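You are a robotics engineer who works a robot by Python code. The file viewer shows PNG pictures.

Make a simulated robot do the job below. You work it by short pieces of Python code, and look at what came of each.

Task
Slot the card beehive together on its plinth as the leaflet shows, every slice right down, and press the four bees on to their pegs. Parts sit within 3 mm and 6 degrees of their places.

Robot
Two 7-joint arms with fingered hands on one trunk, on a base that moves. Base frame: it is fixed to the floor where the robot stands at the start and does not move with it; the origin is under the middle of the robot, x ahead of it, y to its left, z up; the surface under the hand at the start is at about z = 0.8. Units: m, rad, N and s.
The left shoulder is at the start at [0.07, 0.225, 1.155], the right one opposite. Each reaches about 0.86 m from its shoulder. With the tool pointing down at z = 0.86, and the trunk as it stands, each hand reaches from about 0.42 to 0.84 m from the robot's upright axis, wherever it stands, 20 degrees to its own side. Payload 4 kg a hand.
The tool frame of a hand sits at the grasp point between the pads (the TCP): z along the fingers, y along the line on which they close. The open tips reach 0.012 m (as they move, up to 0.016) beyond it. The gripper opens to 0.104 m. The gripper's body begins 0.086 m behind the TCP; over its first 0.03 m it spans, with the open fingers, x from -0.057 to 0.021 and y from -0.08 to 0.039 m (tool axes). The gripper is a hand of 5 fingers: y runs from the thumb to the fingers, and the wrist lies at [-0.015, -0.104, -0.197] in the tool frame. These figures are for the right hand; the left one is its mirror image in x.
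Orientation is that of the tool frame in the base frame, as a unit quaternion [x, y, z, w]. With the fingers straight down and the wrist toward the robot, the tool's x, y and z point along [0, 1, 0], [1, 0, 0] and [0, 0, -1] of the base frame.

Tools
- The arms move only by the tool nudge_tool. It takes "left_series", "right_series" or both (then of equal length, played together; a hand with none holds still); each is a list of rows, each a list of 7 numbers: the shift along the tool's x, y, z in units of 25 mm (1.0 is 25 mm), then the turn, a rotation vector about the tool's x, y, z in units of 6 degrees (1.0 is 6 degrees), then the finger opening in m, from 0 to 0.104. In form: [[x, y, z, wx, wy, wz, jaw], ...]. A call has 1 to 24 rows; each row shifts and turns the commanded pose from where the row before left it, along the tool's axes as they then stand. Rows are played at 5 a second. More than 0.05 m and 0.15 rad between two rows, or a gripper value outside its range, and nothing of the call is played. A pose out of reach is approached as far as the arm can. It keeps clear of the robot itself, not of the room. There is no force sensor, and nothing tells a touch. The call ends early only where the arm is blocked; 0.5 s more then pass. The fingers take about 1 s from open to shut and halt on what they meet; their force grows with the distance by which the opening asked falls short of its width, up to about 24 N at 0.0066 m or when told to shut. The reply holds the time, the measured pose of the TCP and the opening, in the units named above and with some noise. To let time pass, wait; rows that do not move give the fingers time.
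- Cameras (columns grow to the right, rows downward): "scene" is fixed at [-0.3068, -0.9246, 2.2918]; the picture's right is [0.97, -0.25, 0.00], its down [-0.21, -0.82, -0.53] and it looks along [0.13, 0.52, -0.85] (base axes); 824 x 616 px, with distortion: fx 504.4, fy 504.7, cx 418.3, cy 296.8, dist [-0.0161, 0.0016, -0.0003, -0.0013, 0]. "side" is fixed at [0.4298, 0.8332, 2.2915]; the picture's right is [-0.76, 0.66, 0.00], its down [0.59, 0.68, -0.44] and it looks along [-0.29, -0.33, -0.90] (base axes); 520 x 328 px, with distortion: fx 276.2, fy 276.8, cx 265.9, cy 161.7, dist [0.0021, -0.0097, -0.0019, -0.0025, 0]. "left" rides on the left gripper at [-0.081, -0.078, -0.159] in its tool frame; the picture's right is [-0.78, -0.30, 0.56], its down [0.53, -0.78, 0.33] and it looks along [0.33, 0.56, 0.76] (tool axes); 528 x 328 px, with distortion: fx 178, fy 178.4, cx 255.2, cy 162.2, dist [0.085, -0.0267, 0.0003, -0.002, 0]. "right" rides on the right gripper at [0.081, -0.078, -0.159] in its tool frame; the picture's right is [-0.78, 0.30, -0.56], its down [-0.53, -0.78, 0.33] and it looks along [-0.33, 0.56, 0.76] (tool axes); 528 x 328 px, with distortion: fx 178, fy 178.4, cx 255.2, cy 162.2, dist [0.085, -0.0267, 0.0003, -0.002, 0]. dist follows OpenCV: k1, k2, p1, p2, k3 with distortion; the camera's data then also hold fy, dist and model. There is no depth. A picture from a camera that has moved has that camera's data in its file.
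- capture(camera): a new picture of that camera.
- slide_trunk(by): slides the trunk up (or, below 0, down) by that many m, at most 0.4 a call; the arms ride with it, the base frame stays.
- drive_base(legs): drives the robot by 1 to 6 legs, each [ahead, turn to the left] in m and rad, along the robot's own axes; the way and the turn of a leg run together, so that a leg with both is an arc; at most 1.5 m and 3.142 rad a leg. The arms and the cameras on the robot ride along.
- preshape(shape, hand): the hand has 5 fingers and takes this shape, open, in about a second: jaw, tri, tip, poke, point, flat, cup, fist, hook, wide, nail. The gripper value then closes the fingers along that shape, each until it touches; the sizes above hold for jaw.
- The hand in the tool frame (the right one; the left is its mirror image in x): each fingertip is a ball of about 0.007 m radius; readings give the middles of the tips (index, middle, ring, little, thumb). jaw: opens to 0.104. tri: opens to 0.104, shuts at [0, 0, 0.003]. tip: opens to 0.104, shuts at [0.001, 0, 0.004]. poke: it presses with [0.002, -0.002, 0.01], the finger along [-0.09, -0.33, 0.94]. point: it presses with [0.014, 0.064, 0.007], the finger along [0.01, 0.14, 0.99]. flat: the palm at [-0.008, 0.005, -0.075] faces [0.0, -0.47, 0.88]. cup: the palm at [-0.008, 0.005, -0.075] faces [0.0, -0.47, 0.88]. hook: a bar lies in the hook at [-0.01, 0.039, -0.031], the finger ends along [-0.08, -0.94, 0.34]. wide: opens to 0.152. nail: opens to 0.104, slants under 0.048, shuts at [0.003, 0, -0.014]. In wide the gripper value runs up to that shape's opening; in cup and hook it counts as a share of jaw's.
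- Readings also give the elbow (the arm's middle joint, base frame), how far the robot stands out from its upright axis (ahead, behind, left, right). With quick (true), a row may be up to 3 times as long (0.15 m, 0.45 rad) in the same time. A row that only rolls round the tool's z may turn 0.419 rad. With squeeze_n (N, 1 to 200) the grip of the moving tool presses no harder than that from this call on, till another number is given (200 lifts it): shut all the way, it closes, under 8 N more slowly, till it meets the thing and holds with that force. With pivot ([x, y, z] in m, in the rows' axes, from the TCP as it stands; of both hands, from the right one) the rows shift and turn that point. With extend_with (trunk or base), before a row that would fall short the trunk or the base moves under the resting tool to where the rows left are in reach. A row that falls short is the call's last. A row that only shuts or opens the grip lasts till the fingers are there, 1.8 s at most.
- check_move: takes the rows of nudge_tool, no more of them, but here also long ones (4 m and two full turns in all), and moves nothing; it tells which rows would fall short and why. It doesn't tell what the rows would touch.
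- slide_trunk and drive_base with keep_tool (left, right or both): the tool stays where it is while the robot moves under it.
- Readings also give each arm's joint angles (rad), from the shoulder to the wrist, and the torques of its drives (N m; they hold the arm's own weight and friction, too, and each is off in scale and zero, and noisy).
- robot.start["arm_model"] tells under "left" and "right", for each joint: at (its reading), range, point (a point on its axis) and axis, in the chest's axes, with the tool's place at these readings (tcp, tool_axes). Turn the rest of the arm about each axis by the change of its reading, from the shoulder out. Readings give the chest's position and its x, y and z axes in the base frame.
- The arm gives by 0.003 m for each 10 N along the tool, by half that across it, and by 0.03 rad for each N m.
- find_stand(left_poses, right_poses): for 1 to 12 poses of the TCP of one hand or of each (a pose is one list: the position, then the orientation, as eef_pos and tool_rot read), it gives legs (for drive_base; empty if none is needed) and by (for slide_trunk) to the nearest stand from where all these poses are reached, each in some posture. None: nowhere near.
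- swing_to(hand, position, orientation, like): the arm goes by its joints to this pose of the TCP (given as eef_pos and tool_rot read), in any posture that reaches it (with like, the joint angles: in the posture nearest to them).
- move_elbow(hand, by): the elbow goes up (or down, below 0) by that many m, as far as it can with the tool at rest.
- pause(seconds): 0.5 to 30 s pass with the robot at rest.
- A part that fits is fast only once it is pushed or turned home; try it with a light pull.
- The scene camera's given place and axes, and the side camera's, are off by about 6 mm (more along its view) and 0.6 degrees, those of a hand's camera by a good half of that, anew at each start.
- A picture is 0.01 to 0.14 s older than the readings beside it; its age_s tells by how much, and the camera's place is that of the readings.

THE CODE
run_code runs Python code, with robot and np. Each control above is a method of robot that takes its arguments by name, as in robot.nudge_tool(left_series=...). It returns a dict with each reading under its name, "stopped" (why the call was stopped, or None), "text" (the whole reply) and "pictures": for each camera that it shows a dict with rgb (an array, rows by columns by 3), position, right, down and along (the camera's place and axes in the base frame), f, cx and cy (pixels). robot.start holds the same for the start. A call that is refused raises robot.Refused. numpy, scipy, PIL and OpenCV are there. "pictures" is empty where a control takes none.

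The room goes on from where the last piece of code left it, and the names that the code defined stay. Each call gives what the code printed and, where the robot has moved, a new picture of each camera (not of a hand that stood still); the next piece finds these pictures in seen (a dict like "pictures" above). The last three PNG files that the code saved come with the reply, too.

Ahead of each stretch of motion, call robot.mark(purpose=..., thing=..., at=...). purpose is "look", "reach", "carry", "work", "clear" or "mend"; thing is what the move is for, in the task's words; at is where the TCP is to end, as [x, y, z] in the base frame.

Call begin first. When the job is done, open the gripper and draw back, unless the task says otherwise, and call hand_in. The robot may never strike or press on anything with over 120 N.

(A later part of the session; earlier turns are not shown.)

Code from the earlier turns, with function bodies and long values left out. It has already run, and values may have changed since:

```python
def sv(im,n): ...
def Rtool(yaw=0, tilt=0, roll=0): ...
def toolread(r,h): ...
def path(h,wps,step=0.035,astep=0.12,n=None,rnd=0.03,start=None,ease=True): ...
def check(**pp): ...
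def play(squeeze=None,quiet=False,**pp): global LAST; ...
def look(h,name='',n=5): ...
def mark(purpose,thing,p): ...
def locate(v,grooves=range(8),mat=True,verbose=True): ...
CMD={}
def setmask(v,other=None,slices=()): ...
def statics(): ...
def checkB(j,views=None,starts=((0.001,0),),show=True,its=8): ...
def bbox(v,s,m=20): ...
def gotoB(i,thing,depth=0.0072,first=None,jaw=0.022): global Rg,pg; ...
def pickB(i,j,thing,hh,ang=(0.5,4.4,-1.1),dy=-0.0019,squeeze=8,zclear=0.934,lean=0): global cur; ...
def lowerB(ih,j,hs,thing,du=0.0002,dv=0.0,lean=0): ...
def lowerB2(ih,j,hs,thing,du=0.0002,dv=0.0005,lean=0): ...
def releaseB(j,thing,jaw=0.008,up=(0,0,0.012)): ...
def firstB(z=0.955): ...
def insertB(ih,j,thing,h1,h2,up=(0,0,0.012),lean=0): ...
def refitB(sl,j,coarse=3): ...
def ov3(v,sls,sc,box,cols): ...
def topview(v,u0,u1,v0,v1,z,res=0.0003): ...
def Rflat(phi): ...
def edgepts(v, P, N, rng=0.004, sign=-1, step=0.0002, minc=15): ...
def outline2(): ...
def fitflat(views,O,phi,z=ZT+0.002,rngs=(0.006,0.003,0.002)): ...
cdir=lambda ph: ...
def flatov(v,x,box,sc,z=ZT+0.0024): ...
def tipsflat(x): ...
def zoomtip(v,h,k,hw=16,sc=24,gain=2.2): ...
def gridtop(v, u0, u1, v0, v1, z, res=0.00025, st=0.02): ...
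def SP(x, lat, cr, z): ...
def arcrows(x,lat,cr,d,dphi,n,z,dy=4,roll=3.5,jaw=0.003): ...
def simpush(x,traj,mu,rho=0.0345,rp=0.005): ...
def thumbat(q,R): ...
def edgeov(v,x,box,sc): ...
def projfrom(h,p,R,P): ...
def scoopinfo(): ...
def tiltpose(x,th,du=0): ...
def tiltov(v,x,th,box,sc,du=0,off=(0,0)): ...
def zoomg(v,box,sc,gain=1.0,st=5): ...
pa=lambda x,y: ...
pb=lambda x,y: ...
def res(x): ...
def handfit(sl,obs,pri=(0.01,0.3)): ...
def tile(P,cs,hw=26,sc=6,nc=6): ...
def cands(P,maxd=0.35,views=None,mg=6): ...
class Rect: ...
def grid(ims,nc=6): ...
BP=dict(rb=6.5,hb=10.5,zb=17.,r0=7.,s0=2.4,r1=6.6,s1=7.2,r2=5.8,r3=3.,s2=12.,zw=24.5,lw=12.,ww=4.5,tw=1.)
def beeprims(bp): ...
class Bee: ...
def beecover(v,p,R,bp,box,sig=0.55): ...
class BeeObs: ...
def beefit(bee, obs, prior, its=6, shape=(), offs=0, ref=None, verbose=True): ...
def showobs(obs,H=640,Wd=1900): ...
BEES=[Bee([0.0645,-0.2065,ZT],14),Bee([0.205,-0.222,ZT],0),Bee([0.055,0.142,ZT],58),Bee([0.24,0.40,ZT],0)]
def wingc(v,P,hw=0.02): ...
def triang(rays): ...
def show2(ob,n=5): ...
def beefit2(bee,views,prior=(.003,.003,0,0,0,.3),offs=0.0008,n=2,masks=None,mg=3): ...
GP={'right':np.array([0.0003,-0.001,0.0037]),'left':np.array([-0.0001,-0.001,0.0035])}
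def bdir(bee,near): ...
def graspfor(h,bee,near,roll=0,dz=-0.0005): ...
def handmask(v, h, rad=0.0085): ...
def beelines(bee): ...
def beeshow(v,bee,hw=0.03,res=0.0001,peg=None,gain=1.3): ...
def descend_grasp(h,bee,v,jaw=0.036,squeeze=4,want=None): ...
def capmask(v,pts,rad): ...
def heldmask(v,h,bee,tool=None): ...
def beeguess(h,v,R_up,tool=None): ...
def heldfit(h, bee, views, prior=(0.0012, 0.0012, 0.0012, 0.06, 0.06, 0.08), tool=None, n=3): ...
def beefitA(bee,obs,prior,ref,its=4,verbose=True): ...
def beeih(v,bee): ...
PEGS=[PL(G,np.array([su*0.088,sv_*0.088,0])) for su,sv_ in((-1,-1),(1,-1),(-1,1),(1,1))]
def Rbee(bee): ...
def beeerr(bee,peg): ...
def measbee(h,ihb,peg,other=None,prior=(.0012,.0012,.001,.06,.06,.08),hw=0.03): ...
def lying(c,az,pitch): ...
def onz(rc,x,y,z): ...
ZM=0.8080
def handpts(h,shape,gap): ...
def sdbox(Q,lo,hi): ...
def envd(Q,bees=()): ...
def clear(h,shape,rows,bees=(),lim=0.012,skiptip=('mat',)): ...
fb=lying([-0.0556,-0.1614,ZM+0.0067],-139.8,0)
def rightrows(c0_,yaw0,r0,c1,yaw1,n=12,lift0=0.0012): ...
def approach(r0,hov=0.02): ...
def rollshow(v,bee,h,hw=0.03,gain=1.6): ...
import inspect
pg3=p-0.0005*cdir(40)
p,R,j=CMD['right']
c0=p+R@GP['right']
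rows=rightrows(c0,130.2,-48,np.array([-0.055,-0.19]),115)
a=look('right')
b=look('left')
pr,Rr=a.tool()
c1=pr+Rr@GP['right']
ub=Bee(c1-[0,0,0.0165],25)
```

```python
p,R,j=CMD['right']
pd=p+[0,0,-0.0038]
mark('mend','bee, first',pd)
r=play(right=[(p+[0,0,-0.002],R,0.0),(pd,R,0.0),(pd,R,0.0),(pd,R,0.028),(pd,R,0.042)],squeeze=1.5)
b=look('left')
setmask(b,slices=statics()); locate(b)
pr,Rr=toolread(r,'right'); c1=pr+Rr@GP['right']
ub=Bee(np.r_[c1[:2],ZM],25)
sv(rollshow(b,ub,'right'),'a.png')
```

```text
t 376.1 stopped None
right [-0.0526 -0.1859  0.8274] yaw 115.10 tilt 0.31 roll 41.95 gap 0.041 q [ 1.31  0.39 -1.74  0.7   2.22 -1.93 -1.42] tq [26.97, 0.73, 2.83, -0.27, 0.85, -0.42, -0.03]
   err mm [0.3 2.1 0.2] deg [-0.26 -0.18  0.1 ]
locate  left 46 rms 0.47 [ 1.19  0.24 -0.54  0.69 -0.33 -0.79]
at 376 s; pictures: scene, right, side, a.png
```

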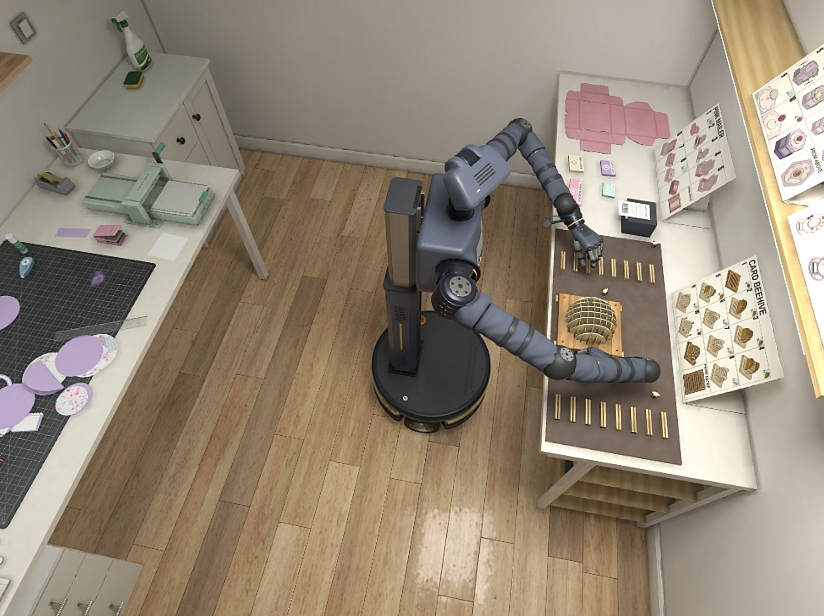

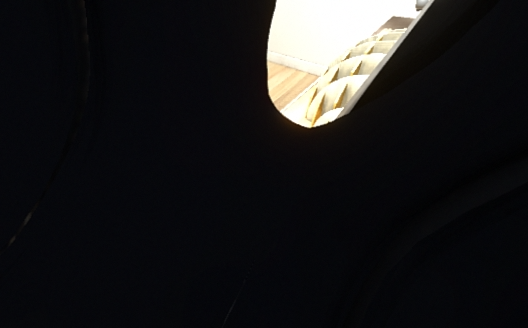

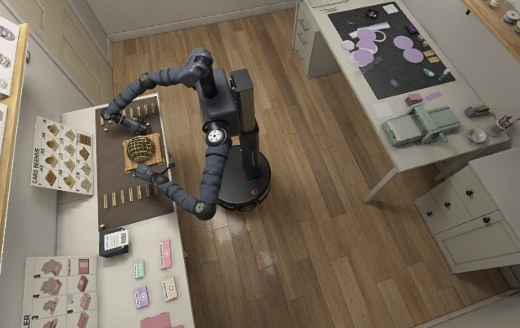

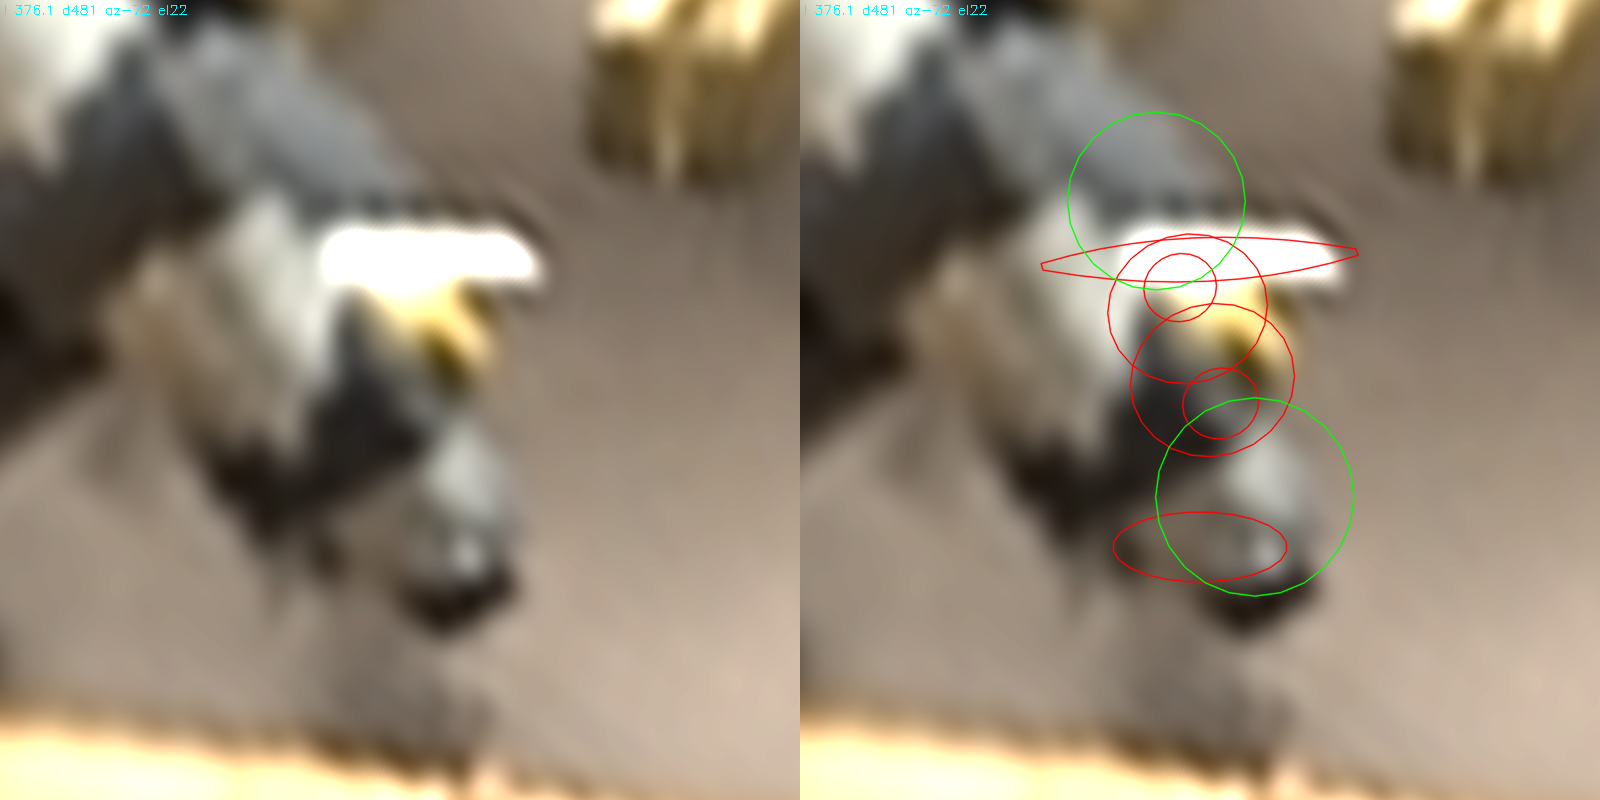

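```python
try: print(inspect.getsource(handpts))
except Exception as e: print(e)
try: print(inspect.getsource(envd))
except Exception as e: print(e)
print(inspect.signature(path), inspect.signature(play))
p,R,j=CMD['right']
ub=Bee(np.r_[-0.0545,-0.188,ZM],25)
ph=np.r_[ub.p[:2],0.868]
wps=[(p+[0.004,0.002,0.022],Rtool(115,0,38),0.045),(ph+[0.003,0,0.004],Rtool(85,0,15),0.05),(ph,Rtool(25,0,0),0.06)]
rows=path('right',wps)
print(len(rows),check(right=rows)['text'][:200]); clear('right','tip',rows,bees=[ub,BEES[1]])
```

```text
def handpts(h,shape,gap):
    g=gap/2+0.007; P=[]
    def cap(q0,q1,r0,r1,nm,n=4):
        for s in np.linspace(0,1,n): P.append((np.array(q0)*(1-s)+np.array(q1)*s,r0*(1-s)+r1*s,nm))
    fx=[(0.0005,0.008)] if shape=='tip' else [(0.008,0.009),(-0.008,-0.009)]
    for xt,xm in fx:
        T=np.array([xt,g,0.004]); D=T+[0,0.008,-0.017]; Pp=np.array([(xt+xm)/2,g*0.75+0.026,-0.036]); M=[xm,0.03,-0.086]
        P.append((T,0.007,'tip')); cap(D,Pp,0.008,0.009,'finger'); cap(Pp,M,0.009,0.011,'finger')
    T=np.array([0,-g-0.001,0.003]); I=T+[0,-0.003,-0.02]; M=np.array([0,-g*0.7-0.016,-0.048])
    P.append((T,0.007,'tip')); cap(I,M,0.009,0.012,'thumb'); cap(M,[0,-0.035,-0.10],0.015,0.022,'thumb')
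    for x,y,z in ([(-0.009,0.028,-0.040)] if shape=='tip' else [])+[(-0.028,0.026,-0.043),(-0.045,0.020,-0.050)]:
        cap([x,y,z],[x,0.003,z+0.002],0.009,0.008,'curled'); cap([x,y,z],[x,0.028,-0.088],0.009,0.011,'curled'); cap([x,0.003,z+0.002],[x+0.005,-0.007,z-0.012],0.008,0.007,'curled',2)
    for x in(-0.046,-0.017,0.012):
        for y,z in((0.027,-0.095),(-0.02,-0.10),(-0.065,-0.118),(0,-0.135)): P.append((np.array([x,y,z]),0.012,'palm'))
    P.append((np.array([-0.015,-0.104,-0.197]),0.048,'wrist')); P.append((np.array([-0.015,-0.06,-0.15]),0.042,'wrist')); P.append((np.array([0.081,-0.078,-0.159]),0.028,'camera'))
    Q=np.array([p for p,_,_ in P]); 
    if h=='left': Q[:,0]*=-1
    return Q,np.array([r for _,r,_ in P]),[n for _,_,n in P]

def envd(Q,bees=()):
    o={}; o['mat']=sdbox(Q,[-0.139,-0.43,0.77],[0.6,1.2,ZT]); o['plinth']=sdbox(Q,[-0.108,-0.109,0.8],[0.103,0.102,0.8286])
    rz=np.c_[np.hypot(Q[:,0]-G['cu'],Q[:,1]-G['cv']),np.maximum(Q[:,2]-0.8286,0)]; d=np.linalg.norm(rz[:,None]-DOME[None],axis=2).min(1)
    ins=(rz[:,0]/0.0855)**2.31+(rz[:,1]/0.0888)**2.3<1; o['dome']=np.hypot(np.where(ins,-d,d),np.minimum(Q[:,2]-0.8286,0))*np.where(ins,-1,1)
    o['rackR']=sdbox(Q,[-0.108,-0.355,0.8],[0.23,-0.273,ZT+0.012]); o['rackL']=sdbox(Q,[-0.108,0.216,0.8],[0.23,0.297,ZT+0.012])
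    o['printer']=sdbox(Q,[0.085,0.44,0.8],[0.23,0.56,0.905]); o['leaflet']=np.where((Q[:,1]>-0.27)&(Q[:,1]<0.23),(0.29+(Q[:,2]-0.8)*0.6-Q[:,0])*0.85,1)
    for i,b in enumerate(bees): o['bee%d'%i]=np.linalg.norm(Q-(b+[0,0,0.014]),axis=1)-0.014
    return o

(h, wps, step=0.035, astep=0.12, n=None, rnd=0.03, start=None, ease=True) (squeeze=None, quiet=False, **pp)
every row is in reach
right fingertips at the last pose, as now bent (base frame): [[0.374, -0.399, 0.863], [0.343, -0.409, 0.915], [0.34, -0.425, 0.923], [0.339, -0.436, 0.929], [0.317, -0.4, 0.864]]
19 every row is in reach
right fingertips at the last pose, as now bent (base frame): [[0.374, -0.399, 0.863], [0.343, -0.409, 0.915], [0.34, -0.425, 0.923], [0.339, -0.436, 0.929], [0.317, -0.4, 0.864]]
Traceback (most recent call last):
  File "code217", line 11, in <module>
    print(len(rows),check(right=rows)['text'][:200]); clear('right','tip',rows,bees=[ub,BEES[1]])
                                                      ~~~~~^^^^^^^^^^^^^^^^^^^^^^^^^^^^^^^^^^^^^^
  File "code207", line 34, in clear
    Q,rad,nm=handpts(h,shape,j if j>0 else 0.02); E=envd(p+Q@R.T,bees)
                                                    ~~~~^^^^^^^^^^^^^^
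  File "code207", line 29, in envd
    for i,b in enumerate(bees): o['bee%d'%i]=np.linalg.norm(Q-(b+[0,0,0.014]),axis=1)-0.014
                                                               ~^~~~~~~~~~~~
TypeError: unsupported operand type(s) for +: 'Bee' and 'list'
at 376 s; pictures: scene, side
```

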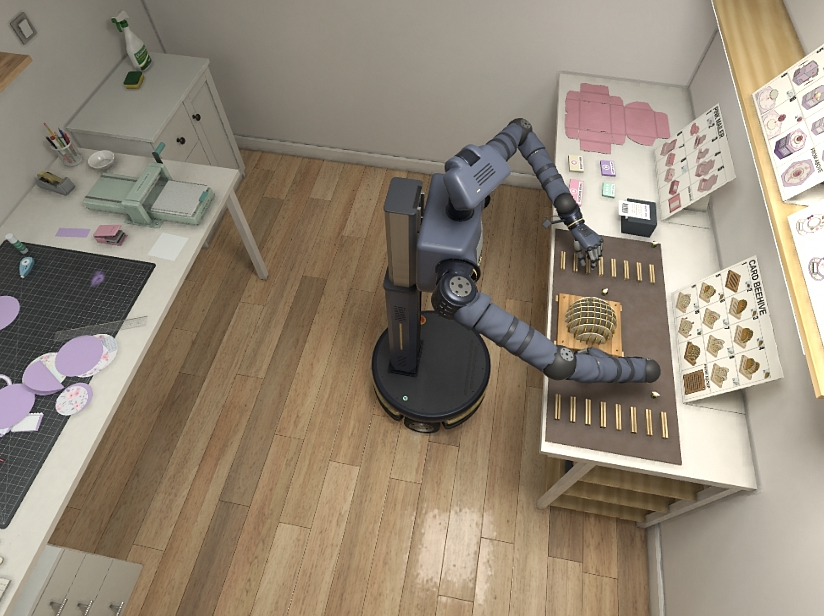

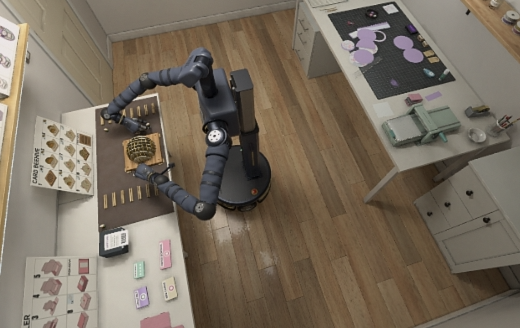

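```python
rows=path('right',wps,astep=0.14)
print(len(rows)); clear('right','tip',rows,bees=[ub.p,BEES[1].p])
mark('mend','bee, first',ph)
r=play(right=rows,squeeze=20)
mark('reach','bee, first',ph)
r=robot.preshape(shape='tri',hand='right'); LAST=r; CMD['right']=(CMD['right'][0],CMD['right'][1],0.104)
print(r['right_fingertips'],r['right_finger_gap'])
a=look('right'); setmask(a,slices=statics()); locate(a)
b=look('left'); setmask(b,slices=statics()); locate(b)
sv(np.vstack([beeshow(a,ub),beeshow(b,ub)]),'a.png')
```

```text
17
clearance mm: all > 12
t 380.0 stopped None
right [-0.0555 -0.1876  0.8676] yaw 25.13 tilt -0.16 roll -0.16 gap 0.0582 q [ 1.49  1.19 -1.8   2.16  0.92 -0.82  0.78] tq [14.78, 0.33, 4.64, 0.5, -0.46, 0.53, -0.01]
   err mm [-1.   0.4 -0.4] deg [-0.08 -0.21  0.13]
[[0.0082, 0.0573, 0.0027], [-0.0089, 0.0516, 0.005], [-0.025, -0.0063, -0.0561], [-0.0358, -0.0087, -0.0616], [-0.0006, -0.0594, 0.0021]] 0.1006
locate  right 31 rms 0.31 [ 0.63  0.4  -0.79  0.36  0.88 -0.15]
locate  left 43 rms 0.48 [ 1.22  0.26 -0.56  0.73 -0.36 -0.71]
at 381 s; pictures: scene, right, side, a.png
```

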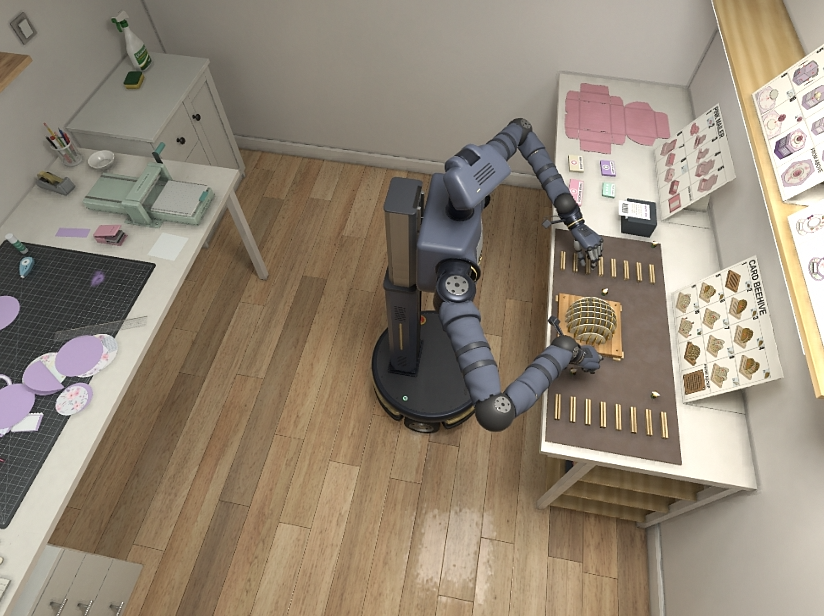

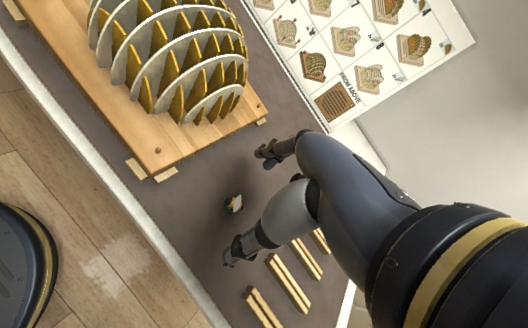

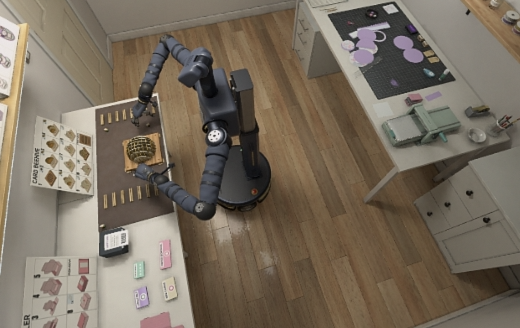

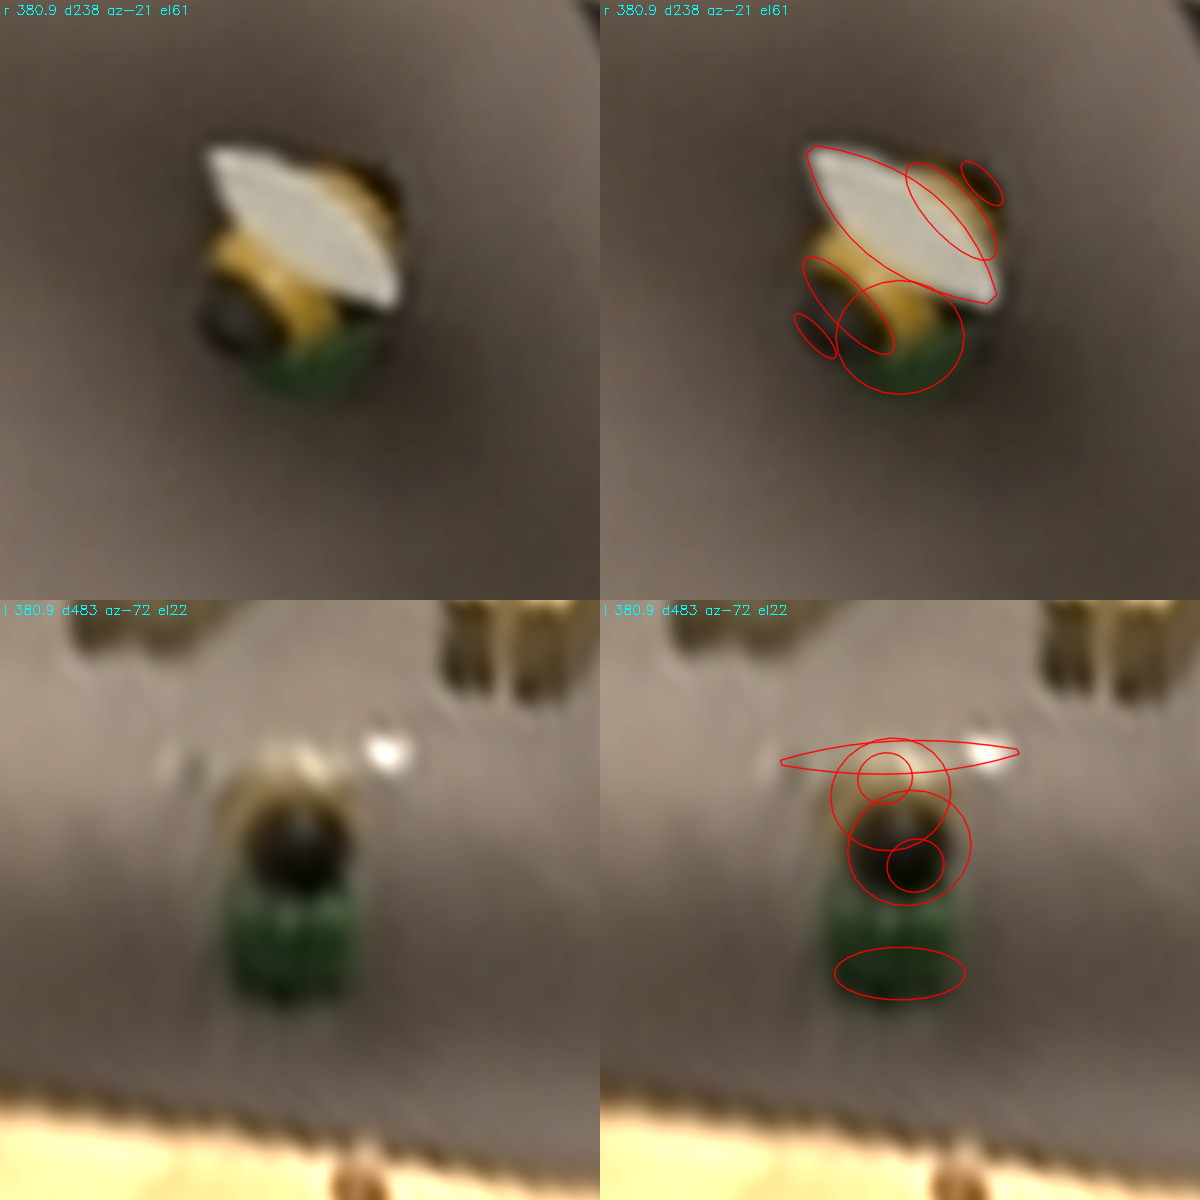

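```python
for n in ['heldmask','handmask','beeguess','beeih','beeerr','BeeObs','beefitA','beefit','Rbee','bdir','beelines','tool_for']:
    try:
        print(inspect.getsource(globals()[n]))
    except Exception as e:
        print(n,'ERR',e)
print(BP, PEGS)
ob=beefit2(ub,[a,b]); print(ub.p,ub.R)
sv(np.vstack([beeshow(a,ub),beeshow(b,ub)]),'a.png')
```

```text
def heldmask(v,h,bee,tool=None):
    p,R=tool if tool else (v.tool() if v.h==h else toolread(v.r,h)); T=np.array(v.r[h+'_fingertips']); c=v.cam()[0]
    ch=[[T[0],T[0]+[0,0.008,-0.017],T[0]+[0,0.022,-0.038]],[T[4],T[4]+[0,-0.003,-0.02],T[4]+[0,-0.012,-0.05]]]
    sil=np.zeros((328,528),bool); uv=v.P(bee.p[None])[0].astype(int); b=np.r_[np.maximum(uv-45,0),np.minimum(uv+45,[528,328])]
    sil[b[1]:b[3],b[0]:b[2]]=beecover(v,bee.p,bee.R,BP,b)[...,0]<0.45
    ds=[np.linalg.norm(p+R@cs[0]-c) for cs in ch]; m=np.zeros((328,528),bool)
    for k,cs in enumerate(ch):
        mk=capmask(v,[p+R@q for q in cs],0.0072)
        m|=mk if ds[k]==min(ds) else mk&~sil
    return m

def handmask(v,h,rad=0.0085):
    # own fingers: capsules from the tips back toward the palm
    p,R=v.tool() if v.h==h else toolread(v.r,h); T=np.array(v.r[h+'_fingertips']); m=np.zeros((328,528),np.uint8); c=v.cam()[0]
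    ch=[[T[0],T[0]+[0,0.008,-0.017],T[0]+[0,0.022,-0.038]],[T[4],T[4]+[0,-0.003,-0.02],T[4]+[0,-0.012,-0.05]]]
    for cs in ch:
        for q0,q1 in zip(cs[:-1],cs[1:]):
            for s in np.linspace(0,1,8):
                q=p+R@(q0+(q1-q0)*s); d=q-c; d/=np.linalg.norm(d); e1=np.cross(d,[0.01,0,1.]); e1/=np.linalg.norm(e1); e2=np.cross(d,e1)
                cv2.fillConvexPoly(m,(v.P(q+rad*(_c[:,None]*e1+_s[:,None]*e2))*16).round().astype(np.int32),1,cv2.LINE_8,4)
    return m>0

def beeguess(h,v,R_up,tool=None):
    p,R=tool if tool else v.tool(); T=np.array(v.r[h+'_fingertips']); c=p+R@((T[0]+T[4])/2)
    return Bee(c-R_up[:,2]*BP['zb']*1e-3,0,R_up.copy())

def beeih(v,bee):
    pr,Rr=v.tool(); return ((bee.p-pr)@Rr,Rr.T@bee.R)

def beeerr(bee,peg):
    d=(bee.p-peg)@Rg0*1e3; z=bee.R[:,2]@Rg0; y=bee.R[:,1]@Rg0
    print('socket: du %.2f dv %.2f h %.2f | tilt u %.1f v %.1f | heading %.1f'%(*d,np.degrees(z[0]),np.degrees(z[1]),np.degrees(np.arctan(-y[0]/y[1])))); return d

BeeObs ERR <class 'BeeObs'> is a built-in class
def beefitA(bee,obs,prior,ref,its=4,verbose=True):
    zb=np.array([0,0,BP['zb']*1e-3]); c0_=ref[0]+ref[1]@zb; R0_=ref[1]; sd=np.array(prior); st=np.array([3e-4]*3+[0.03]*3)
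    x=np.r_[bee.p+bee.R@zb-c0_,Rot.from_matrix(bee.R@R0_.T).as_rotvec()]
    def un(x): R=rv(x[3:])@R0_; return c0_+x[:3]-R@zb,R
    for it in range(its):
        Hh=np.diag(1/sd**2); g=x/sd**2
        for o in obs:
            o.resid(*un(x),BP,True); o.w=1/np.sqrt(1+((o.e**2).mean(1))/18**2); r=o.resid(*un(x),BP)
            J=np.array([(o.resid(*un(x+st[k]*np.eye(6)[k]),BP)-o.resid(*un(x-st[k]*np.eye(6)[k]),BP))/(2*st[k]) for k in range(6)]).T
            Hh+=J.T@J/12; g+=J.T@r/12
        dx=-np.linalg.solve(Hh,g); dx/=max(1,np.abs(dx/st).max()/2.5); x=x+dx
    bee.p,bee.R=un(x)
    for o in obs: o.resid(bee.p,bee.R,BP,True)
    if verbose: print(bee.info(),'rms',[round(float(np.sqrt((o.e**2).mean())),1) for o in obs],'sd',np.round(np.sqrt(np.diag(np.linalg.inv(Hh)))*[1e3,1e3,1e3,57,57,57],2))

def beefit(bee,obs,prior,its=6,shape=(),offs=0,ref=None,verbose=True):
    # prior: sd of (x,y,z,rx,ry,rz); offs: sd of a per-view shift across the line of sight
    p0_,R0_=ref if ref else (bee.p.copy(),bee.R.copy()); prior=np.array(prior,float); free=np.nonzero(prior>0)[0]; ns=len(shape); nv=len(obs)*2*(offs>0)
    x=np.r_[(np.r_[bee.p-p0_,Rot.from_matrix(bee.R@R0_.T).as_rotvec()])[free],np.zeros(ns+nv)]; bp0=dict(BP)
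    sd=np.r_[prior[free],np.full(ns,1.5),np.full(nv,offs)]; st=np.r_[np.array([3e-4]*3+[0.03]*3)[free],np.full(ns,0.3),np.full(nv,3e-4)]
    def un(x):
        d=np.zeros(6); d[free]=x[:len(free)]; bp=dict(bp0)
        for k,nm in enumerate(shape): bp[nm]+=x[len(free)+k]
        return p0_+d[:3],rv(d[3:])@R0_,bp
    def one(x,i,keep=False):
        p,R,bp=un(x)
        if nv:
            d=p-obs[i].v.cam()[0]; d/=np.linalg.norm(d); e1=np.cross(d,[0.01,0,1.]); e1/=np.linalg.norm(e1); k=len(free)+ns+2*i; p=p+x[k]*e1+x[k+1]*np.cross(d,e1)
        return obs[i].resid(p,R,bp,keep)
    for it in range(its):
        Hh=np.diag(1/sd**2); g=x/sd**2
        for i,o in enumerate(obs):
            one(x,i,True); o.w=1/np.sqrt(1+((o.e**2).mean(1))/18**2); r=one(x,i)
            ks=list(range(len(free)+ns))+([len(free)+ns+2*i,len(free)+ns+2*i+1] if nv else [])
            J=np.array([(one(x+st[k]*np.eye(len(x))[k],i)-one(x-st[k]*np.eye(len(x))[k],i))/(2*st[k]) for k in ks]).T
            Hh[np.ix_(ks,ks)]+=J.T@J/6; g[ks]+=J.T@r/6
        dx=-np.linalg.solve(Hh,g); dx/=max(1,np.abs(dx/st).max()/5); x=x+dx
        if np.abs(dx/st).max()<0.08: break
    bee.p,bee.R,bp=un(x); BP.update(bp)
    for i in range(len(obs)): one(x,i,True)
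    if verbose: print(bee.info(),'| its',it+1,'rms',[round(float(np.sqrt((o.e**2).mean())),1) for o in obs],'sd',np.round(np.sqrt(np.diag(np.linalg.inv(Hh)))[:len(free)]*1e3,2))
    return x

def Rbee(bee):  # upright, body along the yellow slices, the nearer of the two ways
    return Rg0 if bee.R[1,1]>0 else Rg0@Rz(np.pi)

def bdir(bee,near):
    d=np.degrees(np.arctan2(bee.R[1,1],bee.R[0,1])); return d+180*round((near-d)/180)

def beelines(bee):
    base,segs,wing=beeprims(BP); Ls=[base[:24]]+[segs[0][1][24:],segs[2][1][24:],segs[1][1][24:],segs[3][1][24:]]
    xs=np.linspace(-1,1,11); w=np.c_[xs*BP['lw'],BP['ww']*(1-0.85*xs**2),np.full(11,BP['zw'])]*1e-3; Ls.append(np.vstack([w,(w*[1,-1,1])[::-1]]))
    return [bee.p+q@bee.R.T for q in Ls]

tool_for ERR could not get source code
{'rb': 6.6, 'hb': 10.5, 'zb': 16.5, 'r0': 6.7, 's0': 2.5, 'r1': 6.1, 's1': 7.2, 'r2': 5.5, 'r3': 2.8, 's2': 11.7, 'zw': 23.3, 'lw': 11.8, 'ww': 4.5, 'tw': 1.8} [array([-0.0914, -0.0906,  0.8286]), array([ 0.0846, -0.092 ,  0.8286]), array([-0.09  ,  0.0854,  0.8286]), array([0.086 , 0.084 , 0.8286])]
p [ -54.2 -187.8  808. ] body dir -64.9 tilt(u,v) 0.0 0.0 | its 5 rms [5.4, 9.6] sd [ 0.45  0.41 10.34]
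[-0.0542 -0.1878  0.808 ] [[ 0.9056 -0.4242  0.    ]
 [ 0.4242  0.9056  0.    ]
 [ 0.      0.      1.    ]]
at 381 s; pictures: a.png
```

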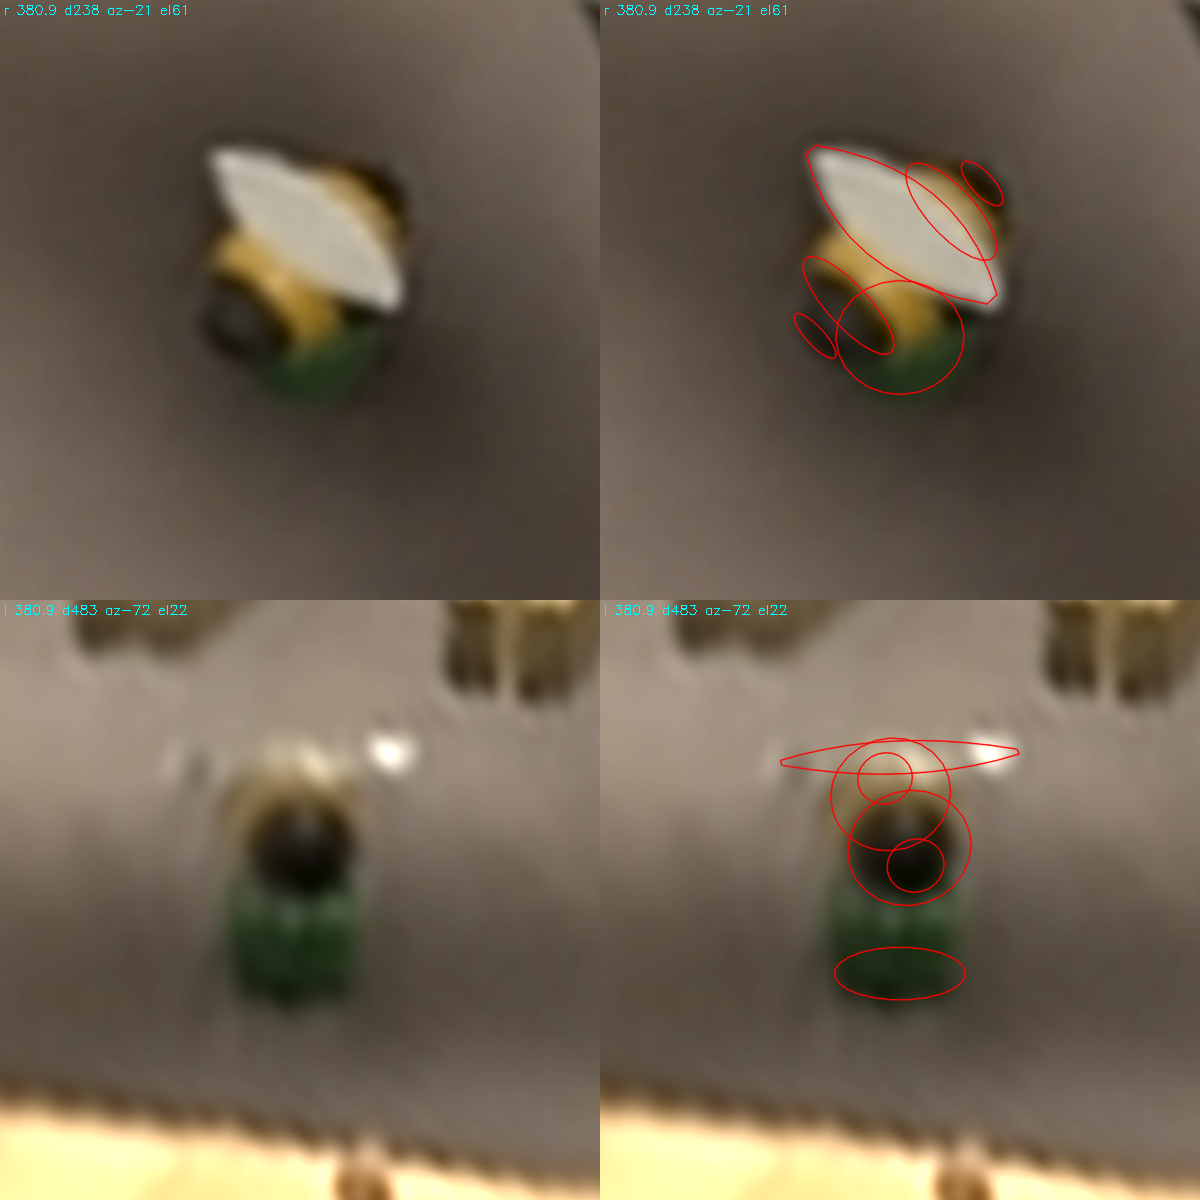

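```python
TG={'right':np.array([-0.0004,0.0008,0.0037]),'left':np.array([0.0004,0.0008,0.0037])}
HG=0.0088
def tripose(h,bee,v,yaw):
    # command that puts the tips' plane HG over the bee's bottom, from a located view
    pr,Rr=v.tool(); p,R,j=CMD[h]; Rg=Rtool(yaw,0,0)
    return bee.p+[0,0,HG]-Rg@TG[h]+(p-pr),Rg
pg,Rg=tripose('right',ub,a,25.1); print(pg,a.tool()[0],CMD['right'][0])
p,R,j=CMD['right']
rows=[(p+(pg-p)*f_,Rg,j_) for f_,j_ in ((0.15,0.08),(0.4,0.055),(0.65,0.036),(0.87,0.028),(1,0.028))]
clear('right','tri',rows)
mark('reach','bee, first',pg)
r=play(right=rows,squeeze=20)
a=look('right'); setmask(a,slices=statics()); locate(a)
b=look('left'); setmask(b,slices=statics()); locate(b)
sv(np.vstack([rollshow(a,ub,'right'),rollshow(b,ub,'right')]),'a.png')
pr,Rr=a.tool(); T=np.array(a.r['right_fingertips'])[[0,1,4]]; print(T, (pr+T@Rr.T-ub.p)@ub.R*1e3, a.r['right_finger_gap'])
```

```text
[-0.0555 -0.1893  0.822 ] [-0.0541 -0.1865  0.8665] [-0.0545 -0.188   0.868 ]
clearance mm: all > 12
t 382.4 stopped None
right [-0.0555 -0.1879  0.8206] yaw 25.21 tilt -0.16 roll -0.16 gap 0.0341 q [ 1.38  1.16 -1.82  2.11  0.78 -0.75  0.85] tq [15.09, 1.47, 4.85, 1.06, -0.59, 0.45, 0.08]
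   err mm [ 0.   1.3 -1.4] deg [-0.08 -0.21  0.11]
locate  right 25 rms 0.25 [ 0.49 -0.   -0.37 -0.17  0.22 -0.47]
locate  left 38 rms 0.48 [ 1.23  0.25 -0.54  1.   -0.31 -0.61]
[[ 0.008   0.0238  0.0037]
 [-0.0085  0.0236  0.0042]
 [-0.0002 -0.0241  0.0031]] [[ 23.3398   9.117    9.1017]
 [ 23.1678  -7.3853   8.6726]
 [-24.5477   0.8409   9.6459]] 0.0341
at 382 s; pictures: scene, right, side, a.png
```

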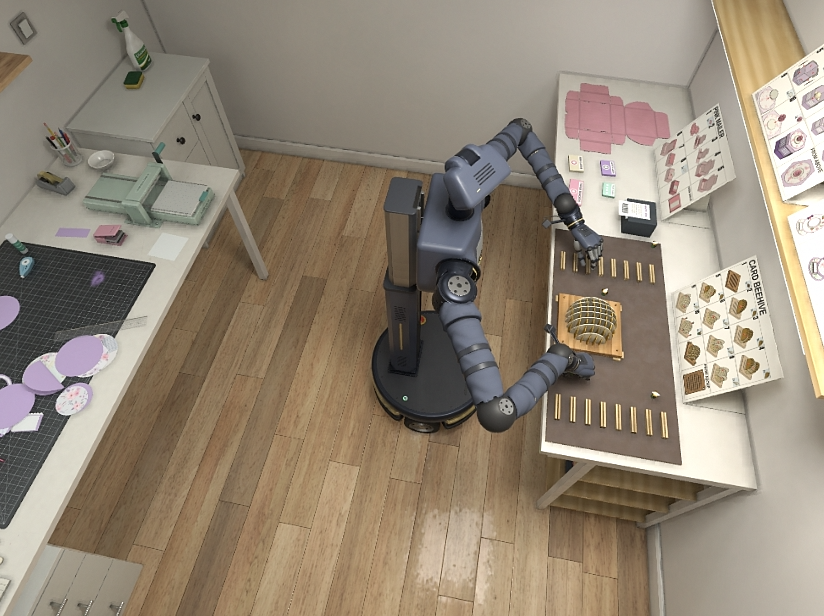

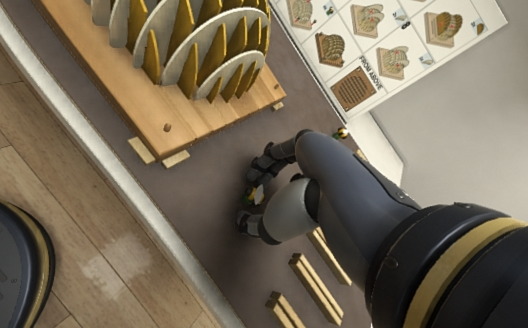

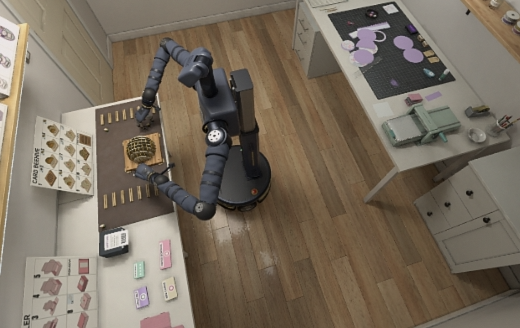

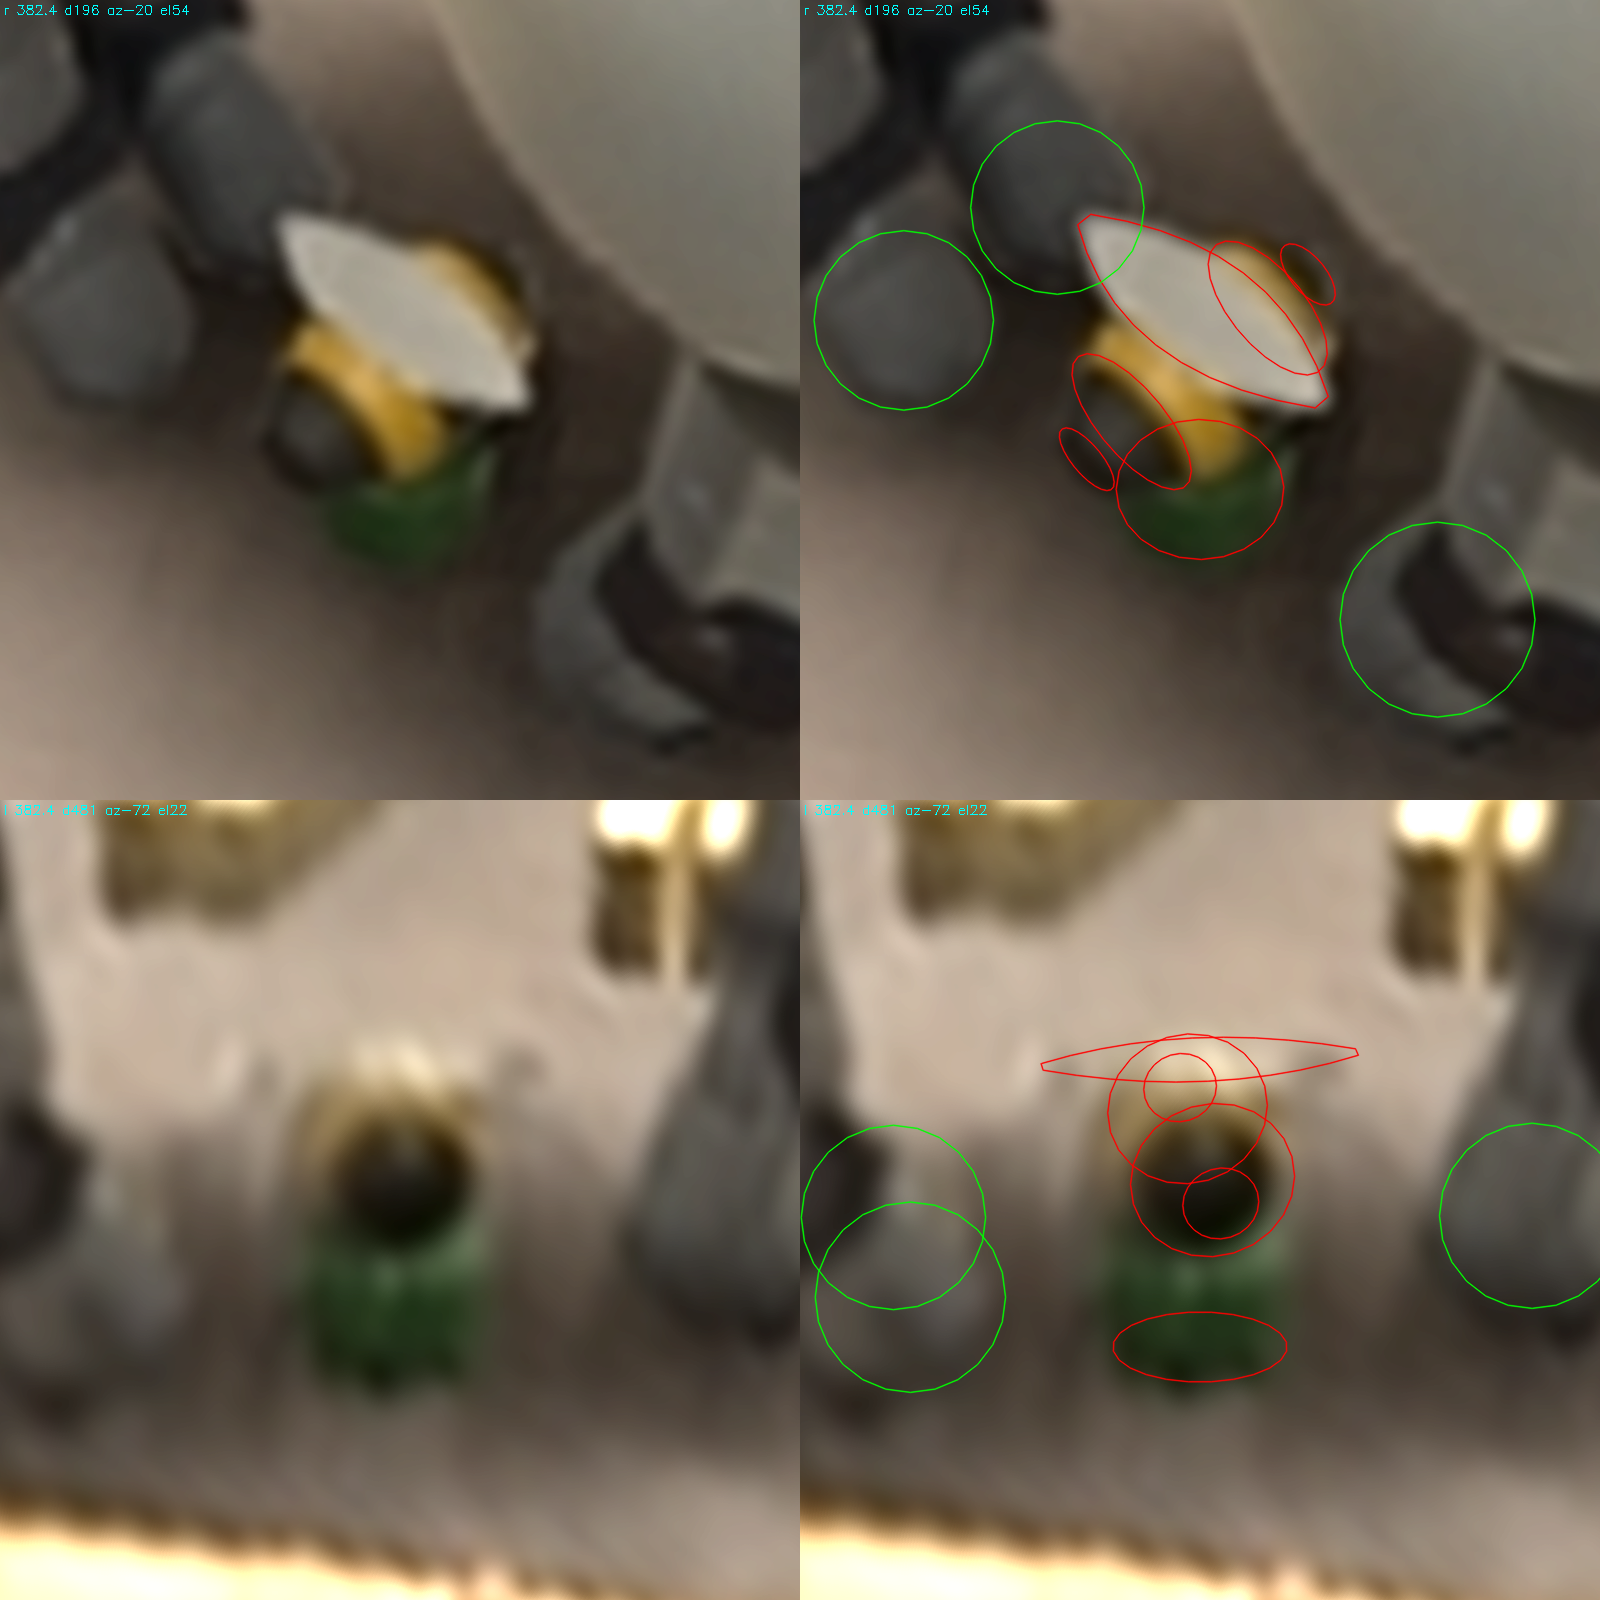

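```python
p,R,j=CMD['right']
pg=p-0.0009*ub.R[:,1]+[0,0,-0.0003]
mark('reach','bee, first',pg)
r=play(right=[(pg,R,0.02),(pg,R,0.0)],squeeze=2.5)
a=look('right'); setmask(a,slices=statics()); locate(a)
b=look('left'); setmask(b,slices=statics()); locate(b)
sv(np.vstack([rollshow(a,ub,'right'),rollshow(b,ub,'right')]),'a.png')
pr,Rr=a.tool(); T=np.array(a.r['right_fingertips'])[[0,1,4]]; print(T, (pr+T@Rr.T-ub.p)@ub.R*1e3, a.r['right_finger_gap'])
```

```text
t 384.0 stopped None
right [-0.0569 -0.189   0.8212] yaw 25.21 tilt -0.16 roll -0.16 gap 0.007 q [ 1.38  1.16 -1.82  2.1   0.78 -0.74  0.84] tq [14.96, 1.36, 4.5, 1.07, -0.58, 0.5, 0.04]
   err mm [-1.7  1.1 -0.5] deg [-0.08 -0.21  0.11]
locate  right 23 rms 0.35 [ 1.35 -0.   -0.3  -0.17  0.37 -1.07]
locate  left 39 rms 0.49 [ 1.22  0.26 -0.55  0.94 -0.32 -0.66]
[[ 0.0089  0.0094  0.005 ]
 [-0.0092  0.0103  0.0038]
 [-0.0003 -0.013   0.0029]] [[  8.3487   8.1725   7.6948]
 [  9.2685  -9.9207   8.9796]
 [-14.0438  -1.045    9.7986]] 0.007
at 384 s; pictures: scene, right, side, a.png
```

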